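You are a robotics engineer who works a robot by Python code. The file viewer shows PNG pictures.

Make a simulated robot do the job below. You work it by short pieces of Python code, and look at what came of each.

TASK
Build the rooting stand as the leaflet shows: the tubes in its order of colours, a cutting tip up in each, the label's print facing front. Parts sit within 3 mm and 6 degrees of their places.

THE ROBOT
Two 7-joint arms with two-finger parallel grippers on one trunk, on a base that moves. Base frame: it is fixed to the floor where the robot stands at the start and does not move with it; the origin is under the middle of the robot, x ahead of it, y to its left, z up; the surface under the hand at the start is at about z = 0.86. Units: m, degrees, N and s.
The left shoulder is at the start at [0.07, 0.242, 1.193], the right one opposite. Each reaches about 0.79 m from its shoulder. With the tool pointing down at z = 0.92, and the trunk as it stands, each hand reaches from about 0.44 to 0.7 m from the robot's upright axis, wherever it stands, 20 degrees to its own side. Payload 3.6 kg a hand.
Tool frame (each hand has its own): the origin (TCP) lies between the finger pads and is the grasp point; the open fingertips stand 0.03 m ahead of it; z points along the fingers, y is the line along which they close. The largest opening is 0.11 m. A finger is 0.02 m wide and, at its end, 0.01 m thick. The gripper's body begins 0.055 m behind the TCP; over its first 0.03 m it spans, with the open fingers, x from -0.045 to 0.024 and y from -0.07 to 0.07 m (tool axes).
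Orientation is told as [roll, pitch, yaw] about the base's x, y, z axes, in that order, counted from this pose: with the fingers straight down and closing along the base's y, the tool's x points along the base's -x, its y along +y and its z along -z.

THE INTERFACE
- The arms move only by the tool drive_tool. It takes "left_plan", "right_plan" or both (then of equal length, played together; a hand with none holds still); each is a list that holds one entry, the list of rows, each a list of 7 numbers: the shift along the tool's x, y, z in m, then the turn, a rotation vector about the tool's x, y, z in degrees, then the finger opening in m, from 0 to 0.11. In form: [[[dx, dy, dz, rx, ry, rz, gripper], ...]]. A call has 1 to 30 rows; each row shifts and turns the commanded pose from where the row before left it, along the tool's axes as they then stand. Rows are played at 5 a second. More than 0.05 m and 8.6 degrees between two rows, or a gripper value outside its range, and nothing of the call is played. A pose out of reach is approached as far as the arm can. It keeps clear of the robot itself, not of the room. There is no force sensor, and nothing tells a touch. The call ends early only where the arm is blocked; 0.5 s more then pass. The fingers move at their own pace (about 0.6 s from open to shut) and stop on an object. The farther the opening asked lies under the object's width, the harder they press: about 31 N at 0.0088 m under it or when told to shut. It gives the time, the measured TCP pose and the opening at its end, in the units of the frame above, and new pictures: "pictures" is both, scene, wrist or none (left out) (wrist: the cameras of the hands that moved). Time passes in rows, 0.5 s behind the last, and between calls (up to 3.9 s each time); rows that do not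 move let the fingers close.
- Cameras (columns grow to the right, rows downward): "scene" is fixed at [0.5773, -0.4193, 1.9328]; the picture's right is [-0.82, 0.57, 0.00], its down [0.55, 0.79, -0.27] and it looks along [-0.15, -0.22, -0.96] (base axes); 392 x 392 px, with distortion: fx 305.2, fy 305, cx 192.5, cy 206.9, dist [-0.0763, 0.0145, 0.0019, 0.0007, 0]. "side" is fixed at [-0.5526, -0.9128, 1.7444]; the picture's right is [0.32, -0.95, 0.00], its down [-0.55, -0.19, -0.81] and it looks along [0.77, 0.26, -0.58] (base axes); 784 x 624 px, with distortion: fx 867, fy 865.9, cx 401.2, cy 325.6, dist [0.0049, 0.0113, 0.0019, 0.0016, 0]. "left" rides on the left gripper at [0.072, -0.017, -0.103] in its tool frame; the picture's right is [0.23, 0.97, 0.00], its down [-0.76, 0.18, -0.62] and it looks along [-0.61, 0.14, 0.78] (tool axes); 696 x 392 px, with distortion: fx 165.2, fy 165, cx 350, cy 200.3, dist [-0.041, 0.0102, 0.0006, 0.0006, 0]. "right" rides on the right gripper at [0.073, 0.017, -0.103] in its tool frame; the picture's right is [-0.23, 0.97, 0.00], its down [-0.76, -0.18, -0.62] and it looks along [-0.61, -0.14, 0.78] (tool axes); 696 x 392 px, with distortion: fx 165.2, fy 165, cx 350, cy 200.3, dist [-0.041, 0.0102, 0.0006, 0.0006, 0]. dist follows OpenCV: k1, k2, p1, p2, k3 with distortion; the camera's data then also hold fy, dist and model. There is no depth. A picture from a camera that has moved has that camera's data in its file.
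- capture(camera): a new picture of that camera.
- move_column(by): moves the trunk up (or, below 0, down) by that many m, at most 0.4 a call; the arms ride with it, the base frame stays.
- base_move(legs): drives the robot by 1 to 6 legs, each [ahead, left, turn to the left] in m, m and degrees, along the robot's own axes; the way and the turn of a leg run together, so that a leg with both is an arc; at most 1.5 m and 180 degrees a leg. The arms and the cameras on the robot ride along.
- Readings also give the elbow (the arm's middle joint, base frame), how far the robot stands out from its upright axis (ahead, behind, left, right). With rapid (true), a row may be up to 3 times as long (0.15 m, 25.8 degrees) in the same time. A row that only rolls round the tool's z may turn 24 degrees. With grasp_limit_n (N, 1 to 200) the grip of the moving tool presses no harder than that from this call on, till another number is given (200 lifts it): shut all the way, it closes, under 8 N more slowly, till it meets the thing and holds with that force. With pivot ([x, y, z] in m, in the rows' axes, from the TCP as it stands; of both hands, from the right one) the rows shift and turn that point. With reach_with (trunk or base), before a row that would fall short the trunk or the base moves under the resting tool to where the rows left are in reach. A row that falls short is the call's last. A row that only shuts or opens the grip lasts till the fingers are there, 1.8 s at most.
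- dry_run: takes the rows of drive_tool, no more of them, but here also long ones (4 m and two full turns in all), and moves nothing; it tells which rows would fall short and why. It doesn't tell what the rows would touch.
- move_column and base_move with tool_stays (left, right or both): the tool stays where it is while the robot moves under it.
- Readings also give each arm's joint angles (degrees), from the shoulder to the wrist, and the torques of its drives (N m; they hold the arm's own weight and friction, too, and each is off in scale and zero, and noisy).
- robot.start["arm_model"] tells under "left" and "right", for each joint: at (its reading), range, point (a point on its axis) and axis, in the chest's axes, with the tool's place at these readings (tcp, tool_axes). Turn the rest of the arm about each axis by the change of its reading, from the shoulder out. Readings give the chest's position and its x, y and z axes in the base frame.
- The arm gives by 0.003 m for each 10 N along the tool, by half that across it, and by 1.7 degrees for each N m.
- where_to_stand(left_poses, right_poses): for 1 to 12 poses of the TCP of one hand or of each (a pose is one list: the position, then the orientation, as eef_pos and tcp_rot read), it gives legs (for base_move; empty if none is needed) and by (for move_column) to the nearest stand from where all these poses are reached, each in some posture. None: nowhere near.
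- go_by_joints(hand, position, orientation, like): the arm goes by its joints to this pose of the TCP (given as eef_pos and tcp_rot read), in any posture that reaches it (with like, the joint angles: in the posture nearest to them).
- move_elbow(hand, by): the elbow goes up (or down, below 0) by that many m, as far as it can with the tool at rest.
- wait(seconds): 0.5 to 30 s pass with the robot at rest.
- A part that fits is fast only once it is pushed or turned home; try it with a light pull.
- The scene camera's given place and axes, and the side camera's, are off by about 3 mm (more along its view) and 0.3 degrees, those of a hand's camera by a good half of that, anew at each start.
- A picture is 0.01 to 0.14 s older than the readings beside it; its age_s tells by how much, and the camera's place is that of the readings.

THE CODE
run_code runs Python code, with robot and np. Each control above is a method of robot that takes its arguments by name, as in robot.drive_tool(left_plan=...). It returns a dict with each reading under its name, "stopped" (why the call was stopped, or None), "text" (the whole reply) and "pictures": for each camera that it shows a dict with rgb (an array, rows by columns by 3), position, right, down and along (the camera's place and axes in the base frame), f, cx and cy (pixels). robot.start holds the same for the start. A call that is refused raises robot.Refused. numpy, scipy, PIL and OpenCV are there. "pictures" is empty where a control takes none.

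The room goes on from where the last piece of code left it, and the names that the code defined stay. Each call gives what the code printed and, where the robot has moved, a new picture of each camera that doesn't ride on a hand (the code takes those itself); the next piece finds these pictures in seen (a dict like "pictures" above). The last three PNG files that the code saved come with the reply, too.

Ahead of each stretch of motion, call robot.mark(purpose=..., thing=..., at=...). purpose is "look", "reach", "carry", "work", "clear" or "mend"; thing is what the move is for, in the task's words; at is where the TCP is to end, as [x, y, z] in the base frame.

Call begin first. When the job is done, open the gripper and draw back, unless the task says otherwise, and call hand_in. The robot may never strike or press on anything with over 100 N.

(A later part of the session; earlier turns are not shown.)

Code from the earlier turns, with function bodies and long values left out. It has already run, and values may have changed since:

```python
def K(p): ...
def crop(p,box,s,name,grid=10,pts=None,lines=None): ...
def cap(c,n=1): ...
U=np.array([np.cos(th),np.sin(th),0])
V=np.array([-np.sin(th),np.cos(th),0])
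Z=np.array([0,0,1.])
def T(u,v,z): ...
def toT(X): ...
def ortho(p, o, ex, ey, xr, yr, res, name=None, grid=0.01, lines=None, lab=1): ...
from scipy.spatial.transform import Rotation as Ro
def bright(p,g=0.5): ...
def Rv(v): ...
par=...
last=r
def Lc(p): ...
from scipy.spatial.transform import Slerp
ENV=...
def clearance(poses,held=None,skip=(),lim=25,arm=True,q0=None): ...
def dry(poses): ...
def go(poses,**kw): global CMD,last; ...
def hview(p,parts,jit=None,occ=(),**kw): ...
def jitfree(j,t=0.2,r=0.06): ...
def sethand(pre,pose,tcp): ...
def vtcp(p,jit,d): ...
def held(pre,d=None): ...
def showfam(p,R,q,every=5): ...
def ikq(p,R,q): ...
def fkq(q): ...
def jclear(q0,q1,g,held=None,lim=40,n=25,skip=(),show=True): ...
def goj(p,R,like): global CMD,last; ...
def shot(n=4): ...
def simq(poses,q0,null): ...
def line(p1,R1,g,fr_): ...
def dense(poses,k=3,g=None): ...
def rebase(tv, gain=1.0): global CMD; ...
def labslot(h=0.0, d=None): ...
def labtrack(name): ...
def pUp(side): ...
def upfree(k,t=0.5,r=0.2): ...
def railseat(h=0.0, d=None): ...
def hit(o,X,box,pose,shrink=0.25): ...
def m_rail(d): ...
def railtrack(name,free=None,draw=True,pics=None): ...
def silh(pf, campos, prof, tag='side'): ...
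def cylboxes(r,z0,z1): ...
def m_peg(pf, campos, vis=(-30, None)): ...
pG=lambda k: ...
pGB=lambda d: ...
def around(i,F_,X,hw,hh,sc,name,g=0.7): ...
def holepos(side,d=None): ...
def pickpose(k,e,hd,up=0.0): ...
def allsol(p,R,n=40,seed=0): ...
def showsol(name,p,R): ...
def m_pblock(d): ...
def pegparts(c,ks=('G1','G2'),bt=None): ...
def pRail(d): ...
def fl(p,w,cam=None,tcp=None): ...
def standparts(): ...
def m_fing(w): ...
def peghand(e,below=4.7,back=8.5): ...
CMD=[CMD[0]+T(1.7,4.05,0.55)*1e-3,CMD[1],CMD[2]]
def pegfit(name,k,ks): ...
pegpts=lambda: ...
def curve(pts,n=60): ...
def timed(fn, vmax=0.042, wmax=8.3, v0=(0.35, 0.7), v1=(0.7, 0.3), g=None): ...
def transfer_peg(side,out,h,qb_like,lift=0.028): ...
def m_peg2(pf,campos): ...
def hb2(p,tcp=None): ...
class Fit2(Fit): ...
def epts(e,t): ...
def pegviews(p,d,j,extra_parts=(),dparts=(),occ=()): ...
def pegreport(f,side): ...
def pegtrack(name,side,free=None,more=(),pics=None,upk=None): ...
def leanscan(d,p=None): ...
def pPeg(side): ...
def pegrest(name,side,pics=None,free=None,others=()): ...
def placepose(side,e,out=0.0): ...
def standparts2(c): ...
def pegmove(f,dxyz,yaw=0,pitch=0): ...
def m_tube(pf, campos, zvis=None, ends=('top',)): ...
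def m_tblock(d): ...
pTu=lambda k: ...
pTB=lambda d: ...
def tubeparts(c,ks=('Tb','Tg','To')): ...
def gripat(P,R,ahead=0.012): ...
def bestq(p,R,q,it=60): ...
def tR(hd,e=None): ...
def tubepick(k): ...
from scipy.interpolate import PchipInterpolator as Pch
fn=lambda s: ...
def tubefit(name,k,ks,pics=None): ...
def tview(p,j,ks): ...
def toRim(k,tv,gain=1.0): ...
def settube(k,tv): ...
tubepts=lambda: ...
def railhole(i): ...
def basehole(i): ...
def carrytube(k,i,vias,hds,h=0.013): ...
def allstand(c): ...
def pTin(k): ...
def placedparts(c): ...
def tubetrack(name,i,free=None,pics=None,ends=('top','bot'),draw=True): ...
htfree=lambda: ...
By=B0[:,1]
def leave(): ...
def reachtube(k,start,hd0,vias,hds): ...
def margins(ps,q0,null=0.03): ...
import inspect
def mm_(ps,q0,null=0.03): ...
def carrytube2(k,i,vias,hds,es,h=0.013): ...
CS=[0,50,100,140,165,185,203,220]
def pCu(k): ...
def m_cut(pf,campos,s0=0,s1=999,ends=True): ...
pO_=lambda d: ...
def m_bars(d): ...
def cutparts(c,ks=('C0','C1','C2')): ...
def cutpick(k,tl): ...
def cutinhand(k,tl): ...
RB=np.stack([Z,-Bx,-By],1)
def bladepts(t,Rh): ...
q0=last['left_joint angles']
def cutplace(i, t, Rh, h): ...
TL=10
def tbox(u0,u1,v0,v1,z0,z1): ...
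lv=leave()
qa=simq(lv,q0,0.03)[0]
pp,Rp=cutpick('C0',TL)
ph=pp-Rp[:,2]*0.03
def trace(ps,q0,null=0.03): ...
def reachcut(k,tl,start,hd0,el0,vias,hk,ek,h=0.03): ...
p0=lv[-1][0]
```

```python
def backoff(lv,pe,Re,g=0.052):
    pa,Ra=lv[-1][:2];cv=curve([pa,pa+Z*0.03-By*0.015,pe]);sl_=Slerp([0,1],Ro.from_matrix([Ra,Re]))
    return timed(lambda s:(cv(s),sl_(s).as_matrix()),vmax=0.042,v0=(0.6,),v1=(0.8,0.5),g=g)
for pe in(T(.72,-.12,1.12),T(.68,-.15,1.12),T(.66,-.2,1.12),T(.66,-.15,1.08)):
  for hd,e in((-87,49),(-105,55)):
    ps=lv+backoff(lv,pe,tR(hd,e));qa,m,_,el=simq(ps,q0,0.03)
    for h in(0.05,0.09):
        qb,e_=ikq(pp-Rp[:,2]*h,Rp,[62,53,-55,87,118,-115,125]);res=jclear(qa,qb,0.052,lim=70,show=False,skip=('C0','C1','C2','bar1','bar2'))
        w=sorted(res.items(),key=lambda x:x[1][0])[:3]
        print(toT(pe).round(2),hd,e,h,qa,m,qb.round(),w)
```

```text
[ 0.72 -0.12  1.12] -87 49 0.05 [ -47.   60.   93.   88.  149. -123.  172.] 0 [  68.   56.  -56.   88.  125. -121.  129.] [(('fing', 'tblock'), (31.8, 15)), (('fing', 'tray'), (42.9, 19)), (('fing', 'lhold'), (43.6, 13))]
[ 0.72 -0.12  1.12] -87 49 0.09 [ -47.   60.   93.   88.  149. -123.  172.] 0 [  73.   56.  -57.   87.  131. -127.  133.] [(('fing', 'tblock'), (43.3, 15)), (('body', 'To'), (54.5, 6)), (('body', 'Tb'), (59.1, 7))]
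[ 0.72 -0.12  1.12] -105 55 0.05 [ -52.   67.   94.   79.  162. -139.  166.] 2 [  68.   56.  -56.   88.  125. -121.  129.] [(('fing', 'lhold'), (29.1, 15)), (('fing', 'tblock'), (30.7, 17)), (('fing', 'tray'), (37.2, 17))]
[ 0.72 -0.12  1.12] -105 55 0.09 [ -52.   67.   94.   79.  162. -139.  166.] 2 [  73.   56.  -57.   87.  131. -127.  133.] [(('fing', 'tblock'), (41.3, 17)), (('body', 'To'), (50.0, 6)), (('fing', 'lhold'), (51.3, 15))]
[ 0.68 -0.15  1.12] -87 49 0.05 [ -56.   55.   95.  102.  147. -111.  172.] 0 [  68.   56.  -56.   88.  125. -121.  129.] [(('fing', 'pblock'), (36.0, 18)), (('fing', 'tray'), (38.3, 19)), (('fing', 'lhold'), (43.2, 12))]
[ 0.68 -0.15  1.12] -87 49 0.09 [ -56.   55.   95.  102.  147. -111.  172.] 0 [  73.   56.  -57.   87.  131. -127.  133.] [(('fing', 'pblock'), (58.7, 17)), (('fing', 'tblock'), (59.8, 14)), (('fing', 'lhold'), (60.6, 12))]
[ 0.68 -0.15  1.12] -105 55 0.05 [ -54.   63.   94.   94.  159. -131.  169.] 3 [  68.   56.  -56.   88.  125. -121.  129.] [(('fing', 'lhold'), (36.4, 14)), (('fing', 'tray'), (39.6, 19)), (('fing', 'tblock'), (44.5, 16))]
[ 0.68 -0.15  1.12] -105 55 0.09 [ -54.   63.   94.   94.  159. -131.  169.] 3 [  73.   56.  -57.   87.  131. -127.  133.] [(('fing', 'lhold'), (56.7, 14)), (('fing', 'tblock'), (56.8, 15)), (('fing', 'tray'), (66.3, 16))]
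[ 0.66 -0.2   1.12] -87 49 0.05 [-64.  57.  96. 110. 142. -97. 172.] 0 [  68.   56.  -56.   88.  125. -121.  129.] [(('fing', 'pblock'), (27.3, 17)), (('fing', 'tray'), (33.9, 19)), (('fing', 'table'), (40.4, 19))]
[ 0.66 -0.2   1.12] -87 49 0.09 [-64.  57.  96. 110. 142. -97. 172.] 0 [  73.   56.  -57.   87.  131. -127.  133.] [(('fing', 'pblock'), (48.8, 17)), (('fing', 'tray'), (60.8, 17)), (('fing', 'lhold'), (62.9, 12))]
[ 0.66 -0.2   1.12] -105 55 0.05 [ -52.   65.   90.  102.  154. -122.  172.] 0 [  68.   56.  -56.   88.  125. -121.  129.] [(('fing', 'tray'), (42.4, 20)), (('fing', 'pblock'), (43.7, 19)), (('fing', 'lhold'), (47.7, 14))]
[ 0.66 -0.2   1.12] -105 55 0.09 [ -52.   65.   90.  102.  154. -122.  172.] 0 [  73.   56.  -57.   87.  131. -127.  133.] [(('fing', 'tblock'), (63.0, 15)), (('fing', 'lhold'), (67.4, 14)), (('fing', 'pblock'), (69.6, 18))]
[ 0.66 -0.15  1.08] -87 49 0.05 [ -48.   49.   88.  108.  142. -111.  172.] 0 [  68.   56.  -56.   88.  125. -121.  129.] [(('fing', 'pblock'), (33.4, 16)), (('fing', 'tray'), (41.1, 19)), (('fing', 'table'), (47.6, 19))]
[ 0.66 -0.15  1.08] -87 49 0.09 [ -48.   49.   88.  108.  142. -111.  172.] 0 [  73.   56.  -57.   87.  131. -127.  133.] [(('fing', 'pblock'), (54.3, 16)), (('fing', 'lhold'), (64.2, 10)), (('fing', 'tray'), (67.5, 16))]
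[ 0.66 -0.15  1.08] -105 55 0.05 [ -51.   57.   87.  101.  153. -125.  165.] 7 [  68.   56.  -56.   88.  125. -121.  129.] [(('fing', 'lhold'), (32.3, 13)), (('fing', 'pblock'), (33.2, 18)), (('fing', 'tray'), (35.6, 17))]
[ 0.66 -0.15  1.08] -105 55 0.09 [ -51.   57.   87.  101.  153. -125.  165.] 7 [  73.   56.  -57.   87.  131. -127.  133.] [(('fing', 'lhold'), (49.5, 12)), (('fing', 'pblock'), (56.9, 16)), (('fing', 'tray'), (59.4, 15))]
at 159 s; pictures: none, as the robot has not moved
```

```python
qb,e_=ikq(pp-Rp[:,2]*0.09,Rp,[62,53,-55,87,118,-115,125])
for pe in(T(.71,-.13,1.10),T(.70,-.15,1.09),T(.69,-.17,1.09)):
  for hd,e in((-105,55),(-105,49),(-112,55),(-112,62)):
    ps=lv+backoff(lv,pe,tR(hd,e));qa,m,_,el=simq(ps,q0,0.03)
    res=jclear(qa,qb,0.052,lim=70,show=False,skip=('C0','C1','C2','bar1','bar2'))
    w=sorted(res.items(),key=lambda x:x[1][0])[:2]
    print(toT(pe).round(2),hd,e,len(ps),qa,m,w,'min z %.3f'%min(fkq(qa+(qb-qa)*s)[0][2] for s in np.linspace(0,1,11)))
```

```text
[ 0.71 -0.13  1.1 ] -105 55 9 [ -50.   65.   89.   84.  158. -134.  164.] 6 [(('fing', 'tblock'), (43.6, 16)), (('fing', 'lhold'), (47.5, 14))] min z 0.957
[ 0.71 -0.13  1.1 ] -105 49 9 [ -47.   64.   87.   82.  160. -133.  161.] 4 [(('fing', 'tblock'), (44.8, 16)), (('fing', 'lhold'), (50.4, 14))] min z 0.959
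[ 0.71 -0.13  1.1 ] -112 55 9 [ -50.   67.   89.   81.  163. -139.  161.] 1 [(('fing', 'tblock'), (45.0, 16)), (('fing', 'lhold'), (48.6, 15))] min z 0.958
[ 0.71 -0.13  1.1 ] -112 62 9 [ -53.   68.   90.   84.  159. -141.  164.] 5 [(('fing', 'tblock'), (43.0, 17)), (('fing', 'lhold'), (43.2, 15))] min z 0.953
[ 0.7  -0.15  1.09] -105 55 9 [ -47.   64.   85.   89.  154. -129.  164.] 8 [(('fing', 'tblock'), (46.9, 15)), (('fing', 'lhold'), (50.8, 13))] min z 0.959
[ 0.7  -0.15  1.09] -105 49 9 [ -45.   62.   84.   87.  157. -128.  161.] 7 [(('fing', 'tblock'), (48.9, 15)), (('fing', 'lhold'), (52.8, 13))] min z 0.961
[ 0.7  -0.15  1.09] -112 55 9 [ -48.   66.   85.   86.  159. -134.  160.] 5 [(('fing', 'tblock'), (47.3, 16)), (('fing', 'lhold'), (48.0, 14))] min z 0.958
[ 0.7  -0.15  1.09] -112 62 9 [ -50.   67.   86.   89.  156. -136.  164.] 8 [(('fing', 'lhold'), (45.8, 14)), (('fing', 'tblock'), (46.6, 16))] min z 0.956
[ 0.69 -0.17  1.09] -105 55 9 [ -46.   64.   84.   94.  152. -126.  165.] 7 [(('fing', 'tblock'), (51.3, 15)), (('fing', 'lhold'), (56.5, 13))] min z 0.964
[ 0.69 -0.17  1.09] -105 49 9 [ -44.   62.   82.   92.  155. -124.  162.] 9 [(('fing', 'tblock'), (54.3, 14)), (('fing', 'lhold'), (58.6, 13))] min z 0.965
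[ 0.69 -0.17  1.09] -112 55 10 [ -47.   66.   83.   90.  157. -130.  161.] 7 [(('fing', 'tblock'), (51.2, 15)), (('fing', 'lhold'), (51.5, 14))] min z 0.960
[ 0.69 -0.17  1.09] -112 62 10 [ -50.   67.   85.   93.  154. -132.  165.] 7 [(('fing', 'lhold'), (47.8, 14)), (('fing', 'tblock'), (49.6, 16))] min z 0.958
at 159 s; pictures: none, as the robot has not moved
```

```python
ps=lv+backoff(lv,T(.69,-.17,1.09),tR(-105,50),g=0.046);print(mm_(ps,q0));clearance(ps,lim=15)
robot.mark(purpose='clear',thing='green tube',at=[float(x) for x in ps[-1][0]])
r=go(ps)
qa=np.array(last['left_joint angles']);qb,e_=ikq(pp-Rp[:,2]*0.09,Rp,[62,53,-55,87,118,-115,125]);print(qb.round(1));jclear(qa,qb,0.046,lim=70)
D82=cap('side',8);crop(D82,(305,200,475,330),7,'a.png')
```

```text
([21, 22, 22, 21, 18, 13, 11, 10, 9], array([ -44.,   62.,   82.,   92.,  154., -124.,  163.]))
rows 9 near: {('fing', 'rail'): (10.3, 0), ('fing', 'Tg'): (7.0, 1)}
 min margin 10, max err 0.0000, end q [ -50.   62.   85.   92.  154. -120.  159.]
t=161.3 stopped: None | tcpT [ 688.6 -170.7 1090.6] err [-1.4 -0.7  0.6] [ 0.12  0.05 -0.06] w 0.0464 q [-47.8, 62.6, 84.3, 91.9, 154.7, -122.0, 161.1] tq [0.53, 13.97, 8.52, 1.87, 0.71, 0.56, 0.01] el [0.49 0.07 1.12] chest z 1.1951
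[  73.5   56.7  -56.7   86.9  131.4 -127.4  133.2]
near {('fing', 'lhold'): (55.2, 13), ('fing', 'tray'): (63.2, 16), ('fing', 'tblock'): (55.6, 15), ('fing', 'table'): (69.7, 16), ('fing', 'C0'): (54.0, 17), ('fing', 'pblock'): (67.5, 18), ('fing', 'bar2'): (67.0, 19)}
[[ 0.689 -0.171  1.093]
 [ 0.678 -0.218  1.03 ]
 [ 0.656 -0.283  0.987]
 [ 0.629 -0.352  0.965]
 [ 0.604 -0.411  0.961]
 [ 0.59  -0.454  0.97 ]
 [ 0.597 -0.478  0.989]]
at 161 s; pictures: scene, side, a.png
```

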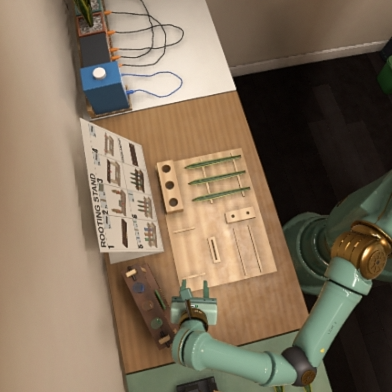

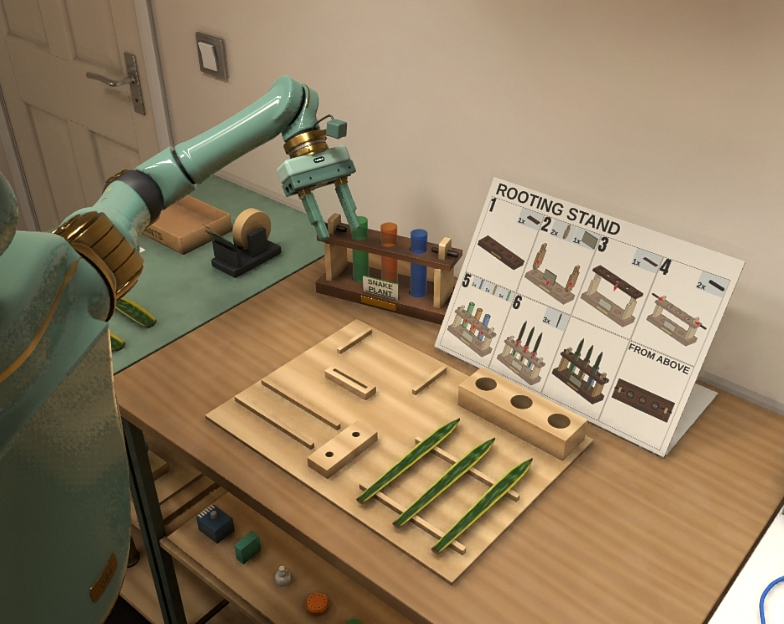

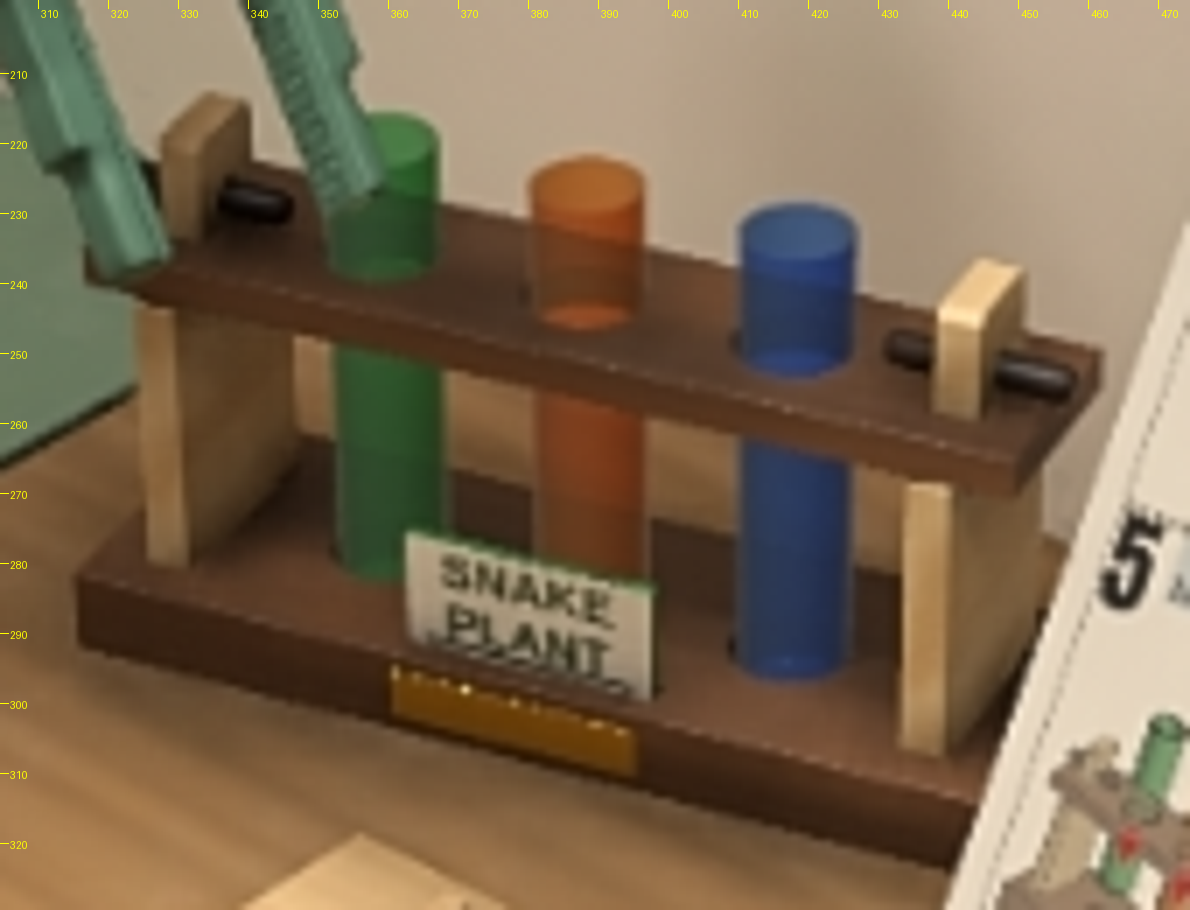

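```python
qb,e_=ikq(pp-Rp[:,2]*0.06,Rp,[64,54,-57,87,119,-114,125]);res=jclear(qa,qb,0.046,lim=50)
assert min(v[0] for v in res.values())>30
robot.mark(purpose='reach',thing='first cutting',at=[float(x) for x in pp])
goj(pp-Rp[:,2]*0.06,Rp,[float(x) for x in qb]);print(CMD[2])
L83=shot();D83=cap('side',8);crop(bright(L83,0.8),(150,0,550,260),3.3,'a.png',grid=20)
```

```text
near {('fing', 'lhold'): (42.7, 13), ('fing', 'tray'): (45.2, 18), ('fing', 'tblock'): (47.4, 15), ('fing', 'C0'): (34.5, 18), ('fing', 'pblock'): (49.5, 18), ('fing', 'bar2'): (45.5, 20)}
[[ 0.689 -0.171  1.093]
 [ 0.679 -0.218  1.027]
 [ 0.656 -0.283  0.98 ]
 [ 0.628 -0.351  0.953]
 [ 0.601 -0.411  0.944]
 [ 0.586 -0.454  0.947]
 [ 0.592 -0.478  0.96 ]]
t=165.3 None err [-0.3 -0.1 -0.1] [0.2  0.2  0.06] w 0.0464 q [71.3, 56.8, -59.7, 87.1, 126.6, -120.2, 128.8] el [ 0.58 -0.2   1.12] chest z 1.196
0.046
at 165 s; pictures: scene, side, a.png
```

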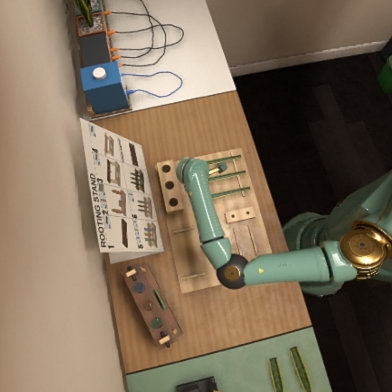

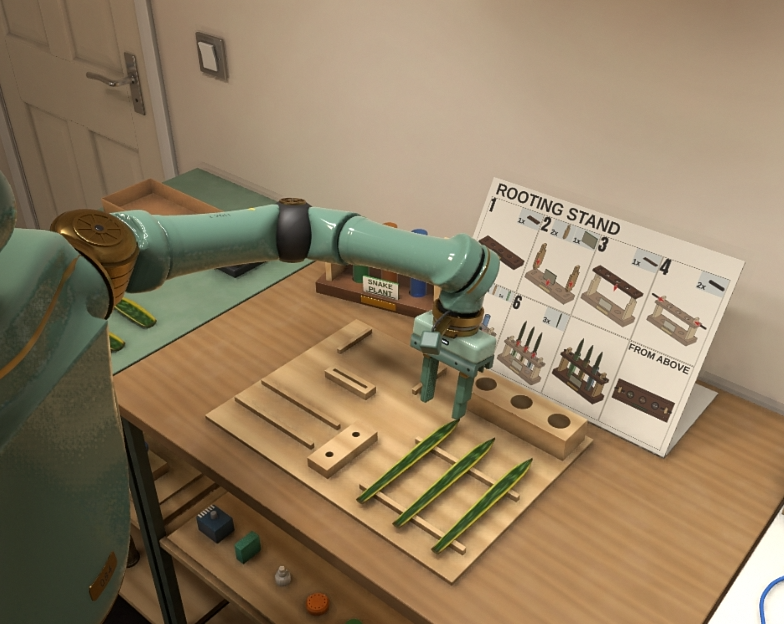

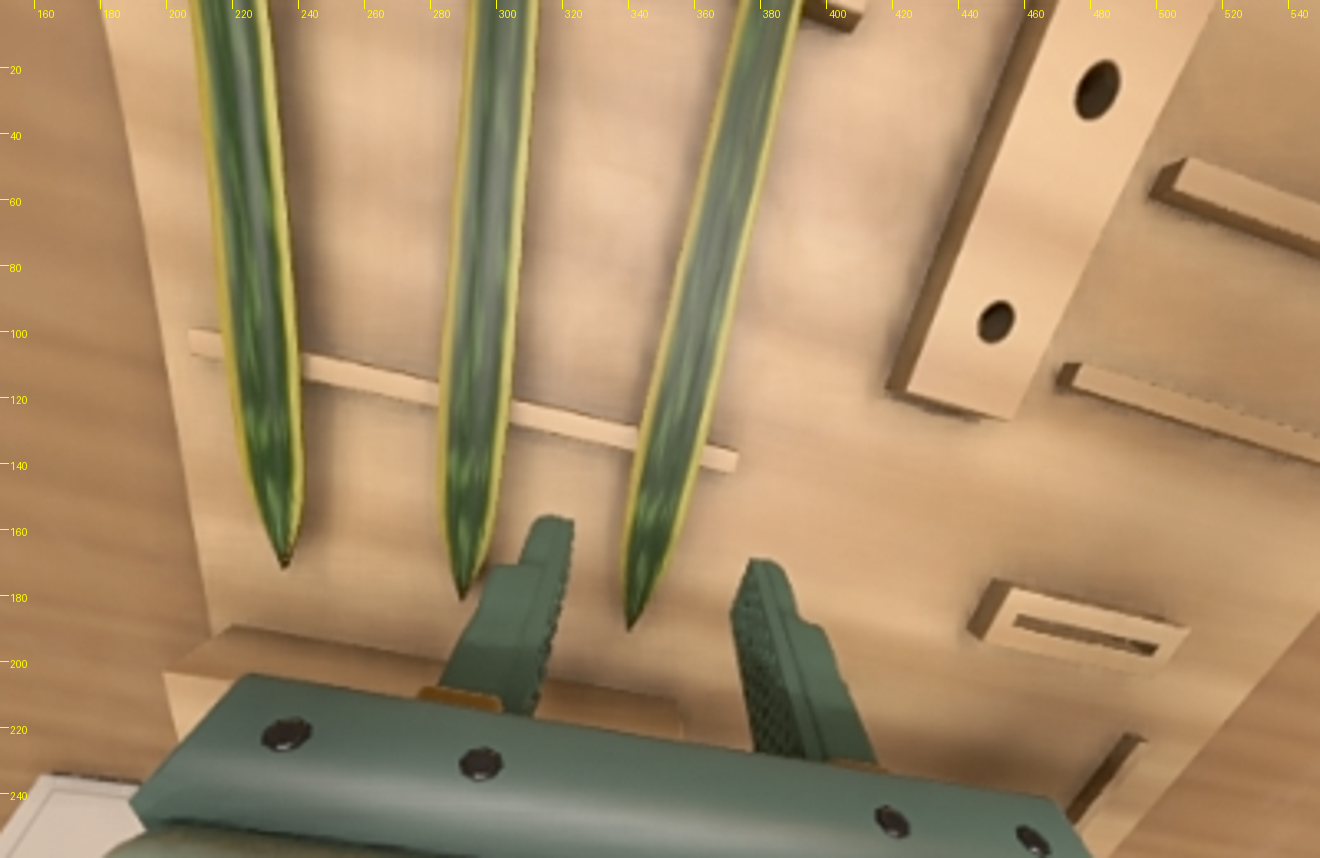

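```python
ortho(Lc(L83),T(0,0,0.8803),U,V,(0.42,0.65),(-0.64,-0.44),0.0002,'a.png',lab=2)
for i_,w_ in enumerate([5,5.8,6.8,7.9,8.0,7.3,4.8,0.8]):par['gw%d'%i_]=w_
def m_core(pf,campos,s0=0,s1=999):
    def m(d):
        p,R=pf(d);z=d['ct']/2*0.9*np.sign(R[:,2]@(campos-p));S_=CS[:-1]+[d['cL']];E=[];Bx_=[]
        for i in range(len(S_)-1):
            w0,w1=d['cw%d'%i],d['cw%d'%(i+1)];w=max(min(w0,w1),1.5)
            Bx_.append(((S_[i],-w-1,-1.2),(S_[i+1],w+1,1.2)))
            if S_[i+1]<=s0 or S_[i]>=s1:continue
            for sg in(-1,1):E.append(('l',(S_[i],sg*d['gw%d'%i],z),(S_[i+1],sg*d['gw%d'%(i+1)],z)))
        return E,['core']*len(E),Bx_
    return m
def coreparts(c,ks):return [(m_core(pCu(k),c['position']),pCu(k),None) for k in ks]+[(m_bars,pO_,['top'])]
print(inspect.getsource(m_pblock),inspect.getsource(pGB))
```

```text
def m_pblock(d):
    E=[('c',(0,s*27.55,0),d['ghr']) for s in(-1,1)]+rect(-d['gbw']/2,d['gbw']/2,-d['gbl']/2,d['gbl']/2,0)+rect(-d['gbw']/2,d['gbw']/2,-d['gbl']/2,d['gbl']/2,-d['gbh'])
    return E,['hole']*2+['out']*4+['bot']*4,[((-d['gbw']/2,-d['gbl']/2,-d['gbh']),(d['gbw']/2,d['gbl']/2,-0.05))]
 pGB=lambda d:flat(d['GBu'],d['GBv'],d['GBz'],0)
at 165 s; pictures: a.png
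```

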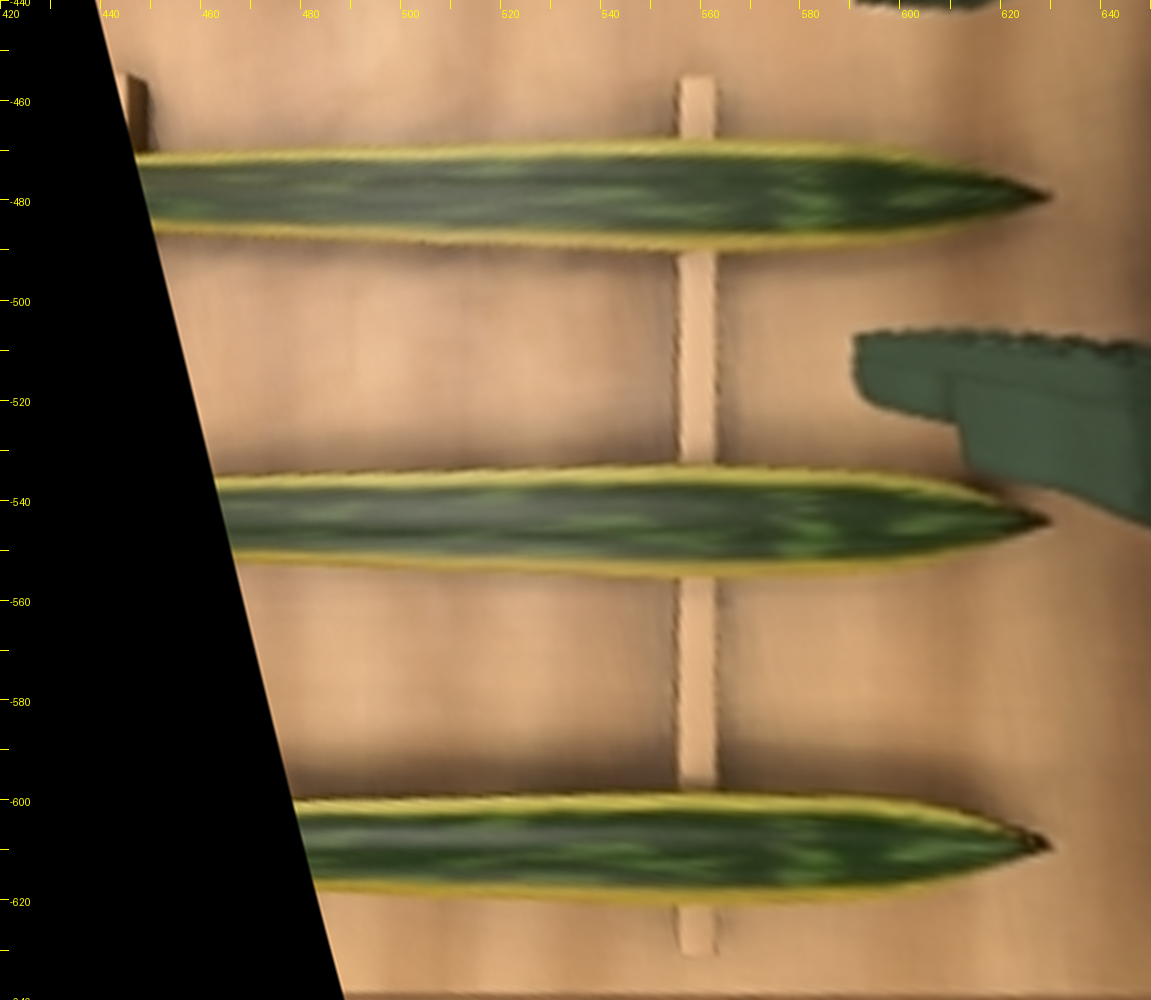

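```python
def cutfit(name,k,ks,pics=None,extra=None,draw=True):
    p,d=pics or (shot(),cap('side',6));j=name+'_';H=hb2(p)
    v=hview(p,coreparts(Lc(p),ks)+[(m_pblock,pGB,['out','hole'])],j,minc=0.04);v['occ']=H[:3]+H[4:]
    F=Fit2(par,[v]);F.run({**jitfree(j,1.2,0.12),**(extra or {})},ranges=(2.0,1.4,1.1),show=False);tv=vtcp(p,j,par)
    print(' '.join('%s=%.2f(%.2f)'%(k_,par[k_],F.sd[k_]) for k_ in F.names),[(len(r),round(float(np.median(np.abs(r))),2)) for r in F.res(par,True) if len(r)])
    pp,Rp=cutpick(k,TL);c=[tv[0]+tv[1]@np.array([x,0,30.3])*1e-3 for x in(-9.5,9.5)]
    print('seen-cmd',(toT(tv[0]-CMD[0])*1e3).round(2),toT(np.degrees(Ro.from_matrix(tv[1]@CMD[1].T).as_rotvec())).round(2),'seen-grasp',(toT(tv[0]-pp)*1e3).round(2),toT(np.degrees(Ro.from_matrix(tv[1]@Rp.T).as_rotvec())).round(2),'tip corners',[(toT(x)*1e3).round(1) for x in c])
    if draw:F.draw(0,(200,20,480,230),4.6,'a.png',g=0.8)
    return p,d,tv
ex_={'gw%d'%i:(None,1.) for i in range(1,7)}
for k in('C0','C1','C2'):ex_.update({k+'v':(None,0.3),k+'h':(0,.2),k+'u':(None,0.3)})
L83,D83,tv=cutfit('c83','C0',('C0','C1','C2'),(L83,D83),ex_)
```

```text
c83_0=-0.14(0.34) c83_1=-0.94(0.25) c83_2=-0.41(0.33) c83_3=-0.01(0.09) c83_4=0.21(0.08) c83_5=-0.00(0.05) gw1=5.99(0.06) gw2=6.95(0.05) gw3=8.04(0.07) gw4=7.76(0.08) gw5=7.41(0.10) gw6=4.79(0.11) C0v=-478.19(0.12) C0h=-0.14(0.05) C0u=409.60(0.27) C1v=-543.31(0.15) C1h=-0.25(0.06) C1u=409.46(0.27) C2v=-608.62(0.22) C2h=-0.25(0.08) C2u=409.47(0.27) [(720, 0.14)]
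seen-cmd [-1.57 -1.21  0.3 ] [0.44 0.15 0.12] seen-grasp [ 8.75 -0.8  59.39] [0.44 0.15 0.26] tip corners [array([ 594.3, -479.2,  928.7]), array([ 575.6, -479.2,  932. ])]
at 165 s; pictures: a.png
```

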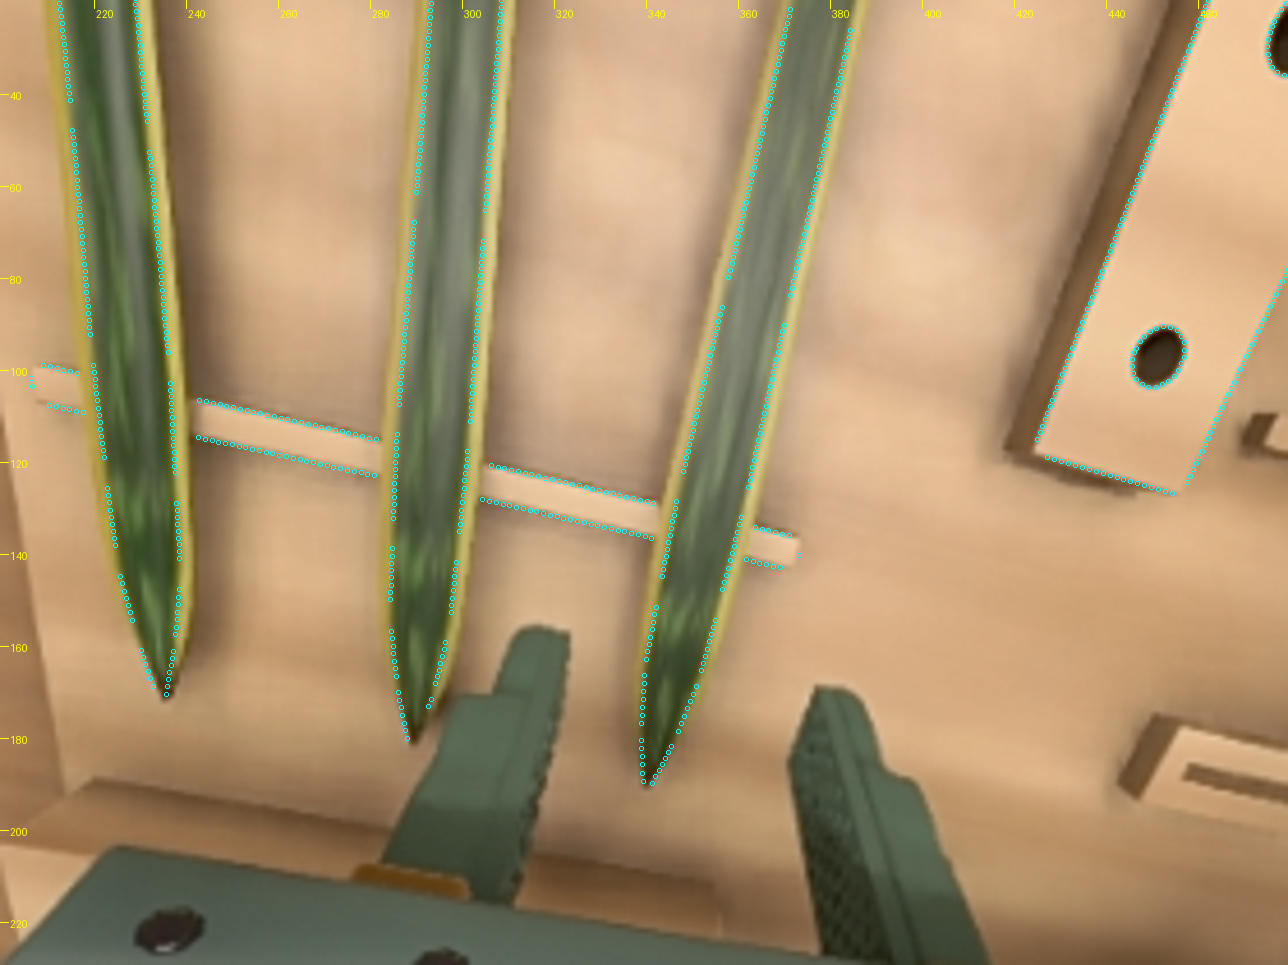

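```python
pp,Rp=cutpick('C0',TL)
off=tv[0]-CMD[0];dR=Rv(-Ro.from_matrix(tv[1]@CMD[1].T).as_rotvec()*0.7)
ps=line(pp-off+U*0.0005,dR@Rp,0.038,[0.15,0.45,0.72,0.9,1]);r=go(ps)
L84,D84,tv=cutfit('c84','C0',('C0','C1','C2'))
crop(D84,(405,385,485,465),12,'b.png')
```

```text
t=166.8 stopped: None | tcpT [ 583.1 -477.5  902. ] err [-0.5 -0.1  1.5] [0.01 0.01 0.38] w 0.0386 q [63.4, 55.5, -58.7, 86.9, 117.1, -110.7, 122.9] tq [9.12, 8.13, 9.25, 2.72, 0.27, 0.07, 0.03] el [ 0.57 -0.19  1.1 ] chest z 1.196
c84_0=-1.22(0.06) c84_1=-0.77(0.09) c84_2=-0.59(0.06) c84_3=-0.09(0.04) c84_4=0.29(0.02) c84_5=0.06(0.02) [(841, 0.14)]
seen-cmd [-2.33 -0.6   0.66] [ 0.43 -0.01  0.4 ] seen-grasp [-0.26  0.61  0.35] [ 0.12 -0.12  0.31] tip corners [array([ 585.5, -477.9,  869.7]), array([ 566.7, -478. ,  872.9])]
at 167 s; pictures: scene, side, a.png, b.png
```

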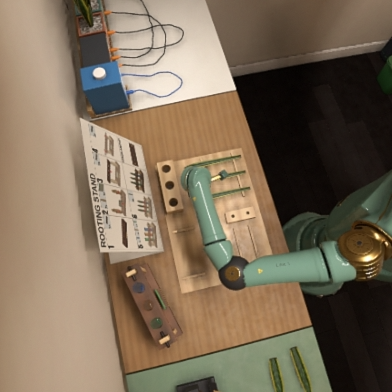

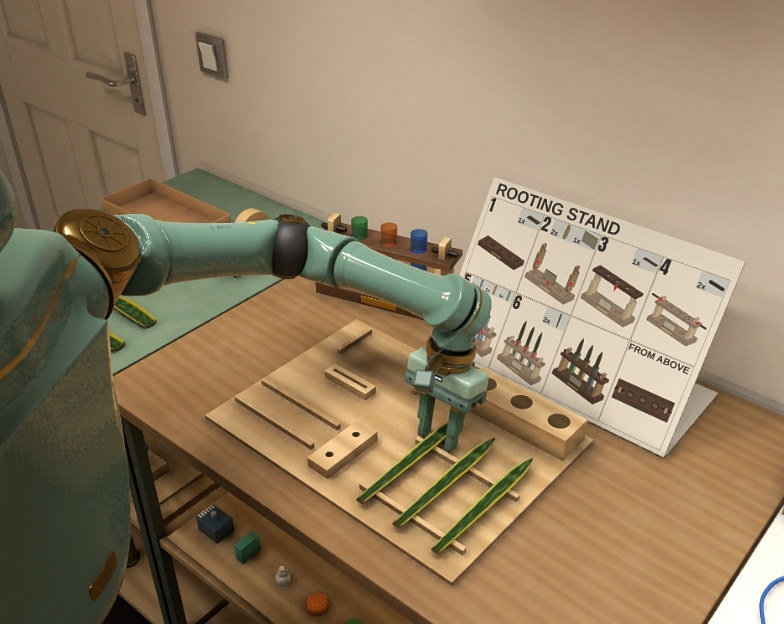

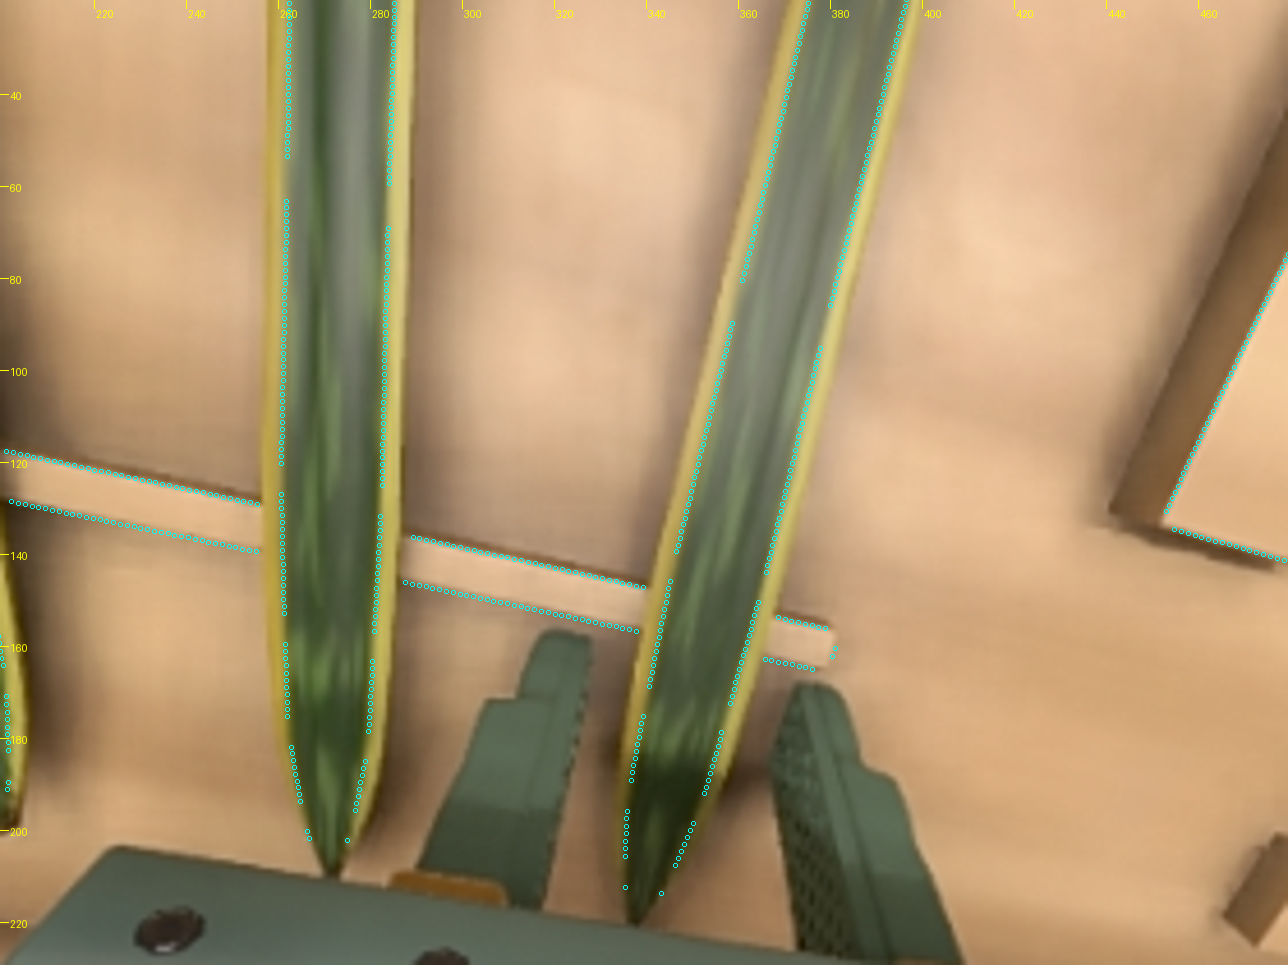

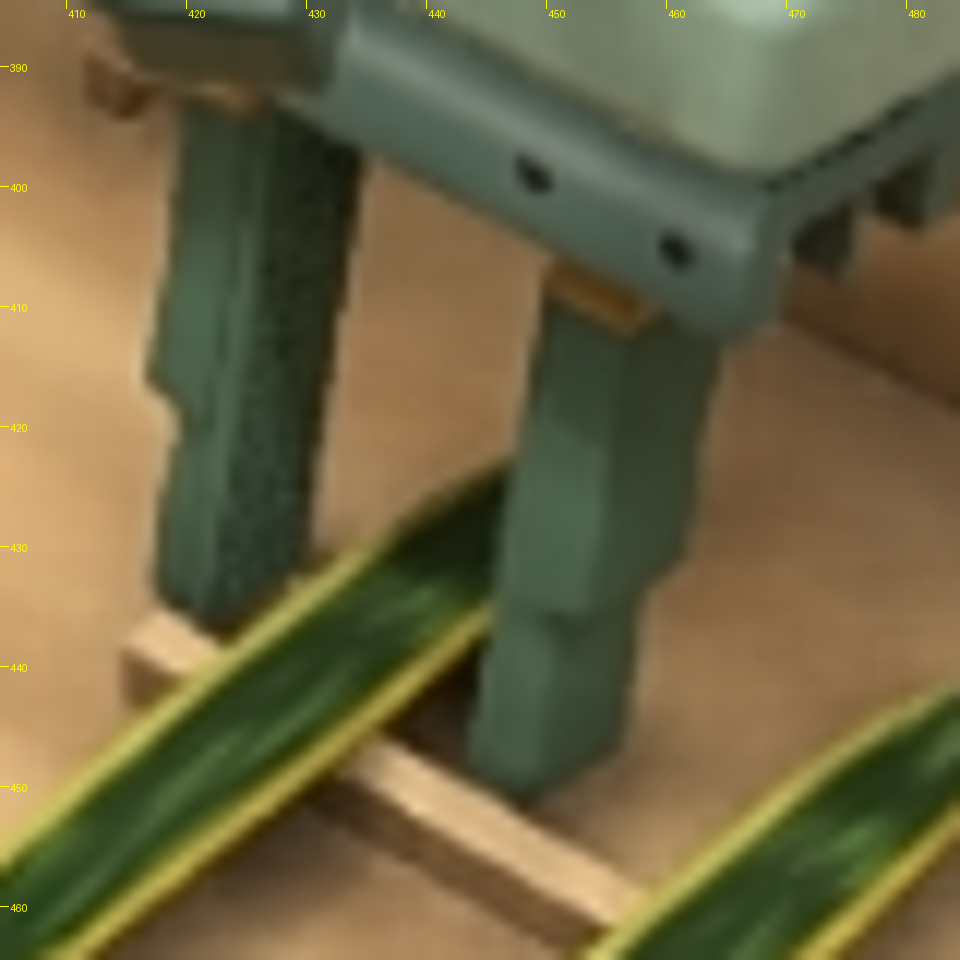

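```python
r=go([(CMD[0],CMD[1],0.0)],grasp_limit_n=12)
L85,D85,tv=cutfit('c85','C0',('C0','C1','C2'),extra={'C0v':(None,1),'C0h':(None,1),'C0u':(None,1)})
sethand('HC',pCu('C0')(par),tv);print(held('HC'))
```

```text
t=168.3 stopped: None | tcpT [ 582.9 -477.5  901.5] err [-0.7 -0.1  1. ] [0.11 0.21 0.16] w 0.0206 q [63.4, 55.4, -58.8, 86.6, 117.1, -110.8, 122.7] tq [9.02, 6.92, 9.13, 2.38, 0.22, 0.12, 0.01] el [ 0.57 -0.19  1.09] chest z 1.196
c85_0=-1.00(0.08) c85_1=-1.12(0.09) c85_2=-1.48(0.07) c85_3=-0.20(0.04) c85_4=0.17(0.02) c85_5=0.07(0.02) C0v=-479.10(0.10) C0h=0.27(0.05) C0u=410.04(0.54) [(830, 0.14)]
seen-cmd [-1.88 -0.96  0.16] [0.47 0.02 0.29] seen-grasp [-0.25 -0.08 -0.14] [ 0.17 -0.09 -0.2 ] tip corners [array([ 585.9, -478.3,  869.2]), array([ 567.2, -478.3,  872.4])]
(array([ 0.1653, -0.0006,  0.0516]), array([[-0.9851,  0.003 ,  0.1721],
       [ 0.0036,  1.    ,  0.0029],
       [-0.1721,  0.0034, -0.9851]]))
at 168 s; pictures: scene, side, a.png
```

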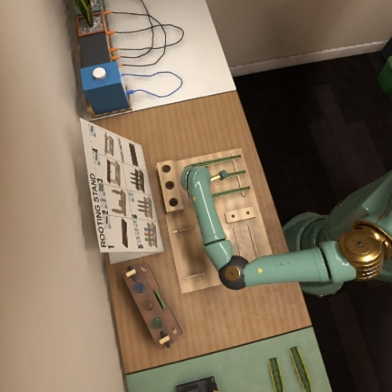

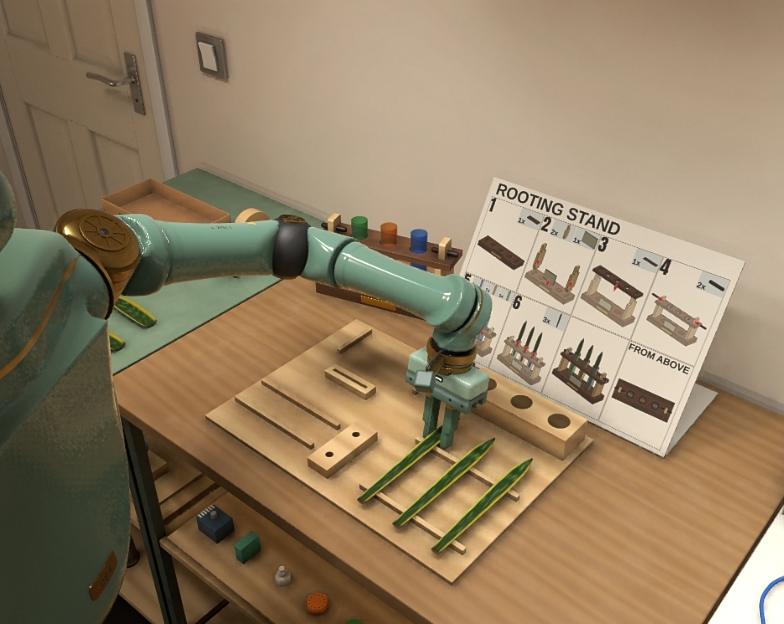

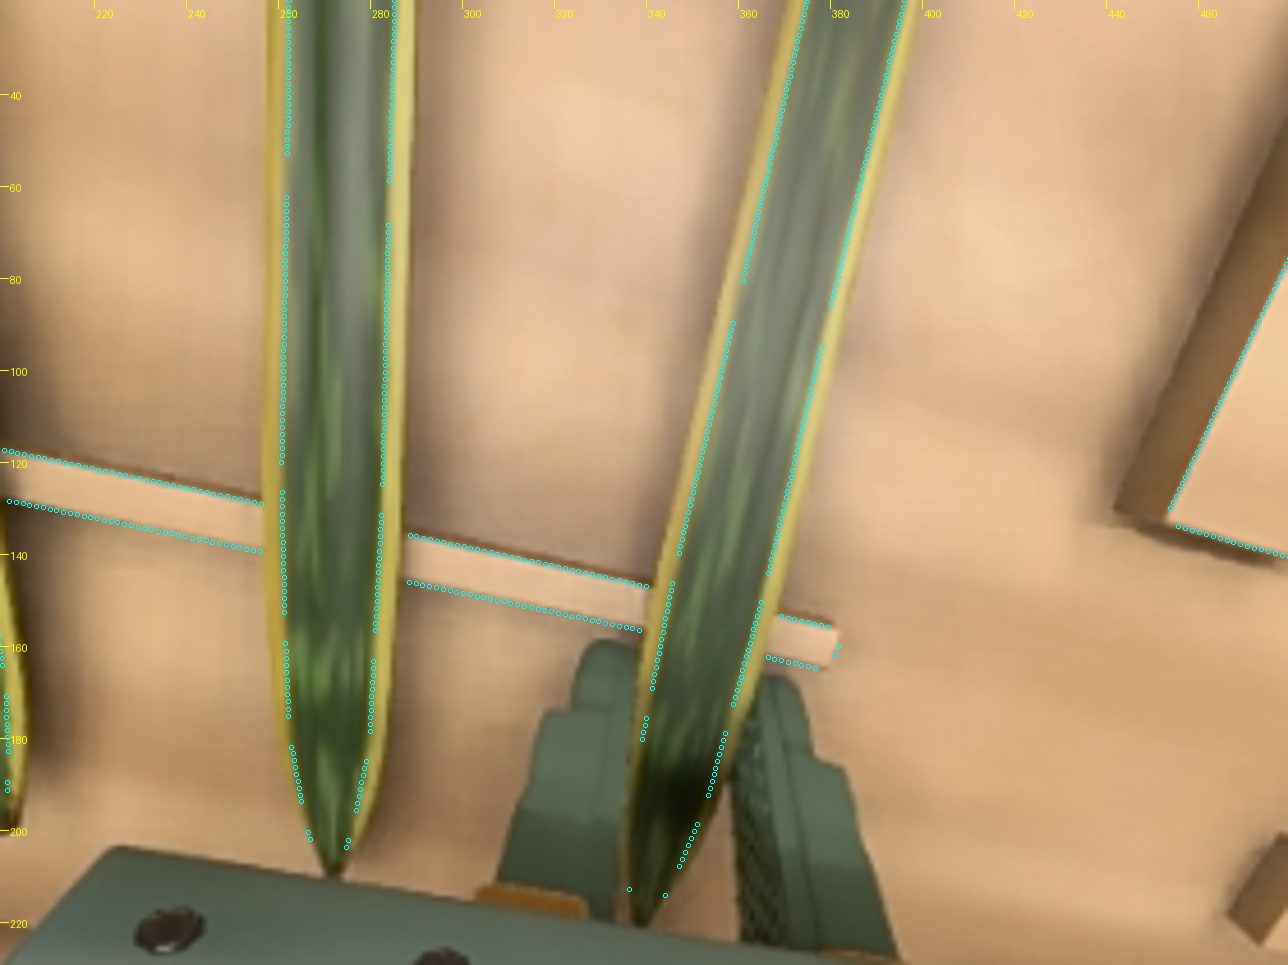

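```python
TK={-1:'Tg',0:'To',1:'Tb'}
def rimof(i):return pTin(TK[i])(par)[0]
def carrycut(i,vias,rk,h=0.012,off=np.zeros(3)):
    t,Rh=held('HC');Re=RB@Rh.T;pe=rimof(i)+Z*h-Re@t-off
    p0=CMD[0]+Z*0.028;cv=curve([p0,p0+Z*0.06]+vias+[pe-By*0.08+Z*0.012,pe-By*0.012+Z*0.01,pe])
    sl_=Slerp([0,1],Ro.from_matrix([CMD[1],Re]));rf=Pch(*rk)
    fn=lambda s:(cv(s),sl_(float(np.clip(rf(s),0,1))).as_matrix())
    return [(CMD[0]+Z*z,CMD[1],0.0) for z in(0.003,0.012,0.028)]+timed(fn,vmax=0.036,wmax=7,v0=(0.7,),v1=(0.7,0.45,0.2),g=0.0)
q0=last['left_joint angles'];cpts=bladepts(*held('HC'))
for vias in([T(.60,-.40,1.08),T(.67,-.22,1.17)],[T(.62,-.40,1.08),T(.69,-.25,1.16)]):
  for rk in(([0,.1,.5,.85,1],[0,.04,.58,.98,1]),):
    ps=carrycut(-1,vias,rk);pe=ps[-1];down=[(pe[0]-Z*z,pe[1],0.0) for z in(0.03,0.06,0.09,0.12,0.15)]
    print(trace(ps+down,q0).astype(int)[::2]);clearance(ps,held=cpts,skip=('C0',),lim=40);clearance(down,lim=40,arm=False)
```

```text
[[  64   55  -59   87  117 -111  123   47  110]
 [  68   57  -61   88  121 -114  125   43  111]
 [  77   61  -64   94  128 -121  133   36  113]
 [  87   68  -69  103  134 -129  142   30  118]
 [  98   77  -75  113  136 -138  151   21  120]
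 [ 107   85  -80  122  138 -151  158   13  121]
 [ 109   94  -78  129  135 -161  160    3  120]
 [ 111  104  -78  133  113 -152  143   11  119]
 [ 114  112  -84  136   84 -137  126    8  117]
 [ 112  118  -89  131   54 -114  113   13  117]
 [ 110  118  -90  123   44 -102  109   21  117]
 [ 108  118  -96  122   39  -99  114   22  117]
 [ 105  118 -106  121   30  -96  124   23  117]
 [ 103  114 -117  118   23  -96  136   26  117]]
rows 22 near: {('fing', 'table'): (12.2, 0), ('fing', 'tray'): (5.7, 0), ('fing', 'bar2'): (5.6, 0), ('held', 'table'): (19.0, 0), ('held', 'tray'): (12.5, 0), ('held', 'tblock'): (32.1, 2), ('held', 'bar1'): (2.7, 0), ('held', 'bar2'): (2.7, 0), ('held', 'Tg'): (11.9, 21), ('held', 'pegL'): (39.2, 21), ('held', 'To'): (39.0, 21)}
 min margin 3, max err 0.0001, end q [ 91. 118. -80. 122.  45. -98. 117.]
rows 5 near: {('fing', 'upLt'): (39.5, 4), ('fing', 'Tg'): (18.6, 4), ('fing', 'To'): (34.6, 4)}
[[  64   55  -59   87  117 -111  123   47  110]
 [  68   57  -61   88  121 -114  125   43  111]
 [  77   61  -64   93  128 -121  133   36  113]
 [  86   68  -68  100  133 -128  140   31  117]
 [  96   75  -73  109  134 -137  147   25  120]
 [ 104   83  -78  117  132 -147  152   17  121]
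 [ 107   91  -78  124  125 -153  152   11  120]
 [ 107  101  -77  130  107 -148  141   14  119]
 [ 108  111  -81  134   82 -134  127   10  118]
 [ 106  118  -85  131   54 -113  115   13  118]
 [ 104  118  -87  123   45 -102  111   21  118]
 [ 102  118  -93  122   39  -98  116   22  118]
 [ 100  117 -103  121   31  -96  127   23  118]
 [  98  114 -114  118   24  -96  138   26  118]]
rows 22 near: {('fing', 'table'): (12.2, 0), ('fing', 'tray'): (5.7, 0), ('fing', 'bar2'): (5.6, 0), ('held', 'table'): (19.0, 0), ('held', 'tray'): (12.5, 0), ('held', 'tblock'): (32.1, 2), ('held', 'bar1'): (2.7, 0), ('held', 'bar2'): (2.7, 0), ('held', 'Tg'): (11.9, 21), ('held', 'pegL'): (39.2, 21), ('held', 'To'): (39.0, 21)}
 min margin 10, max err 0.0000, end q [ 95. 118. -82. 122.  45. -98. 115.]
rows 5 near: {('fing', 'upLt'): (39.5, 4), ('fing', 'Tg'): (18.6, 4), ('fing', 'To'): (34.6, 4)}
at 168 s; pictures: none, as the robot has not moved
```

```python
ps=carrycut(-1,[T(.63,-.40,1.08),T(.70,-.26,1.15)],([0,.1,.5,.85,1],[0,.05,.6,.98,1]),h=0.014)
print(mm_(ps,q0));clearance(ps,held=cpts,skip=('C0',),lim=40);d_=dry(ps)
assert 'every row is in reach' in d_['text']
robot.mark(purpose='carry',thing='first cutting',at=[float(x) for x in ps[-1][0]-Z*0.151])
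r=go(ps);ENV.pop('C0')
L86=shot();D86=cap('side',8);S86=cap('scene',8)
crop(bright(L86,0.8),(150,0,550,260),3,'a.png',grid=20);crop(D86,(290,90,470,320),5,'b.png')
```

```text
([47, 45, 43, 40, 36, 34, 32, 29, 26, 23, 19, 16, 15, 16, 14, 12, 10, 10, 14, 18, 21, 22], array([100., 118., -85., 122.,  44., -99., 113.]))
rows 22 near: {('fing', 'table'): (12.2, 0), ('fing', 'tray'): (5.7, 0), ('fing', 'bar2'): (5.6, 0), ('held', 'table'): (19.0, 0), ('held', 'tray'): (12.5, 0), ('held', 'tblock'): (32.1, 2), ('held', 'bar1'): (2.7, 0), ('held', 'bar2'): (2.7, 0), ('held', 'Tg'): (13.9, 21), ('held', 'To'): (39.6, 21)}
 min margin 10, max err 0.0000, end q [ 96. 118. -83. 122.  45. -99. 114.]
dry: every row is in reach
t=173.1 stopped: None | tcpT [ 797.6 -109.2 1193.3] err [ 0.2 -0.7  0.5] [ 0.1  -0.09  0.03] w 0.0206 q [93.2, 118.1, -80.9, 121.9, 44.9, -98.1, 115.1] tq [0.1, 1.07, 9.74, 0.09, -0.85, -0.48, 0.01] el [0.47 0.09 1.21] chest z 1.1975
at 173 s; pictures: scene, side, a.png, b.png
```

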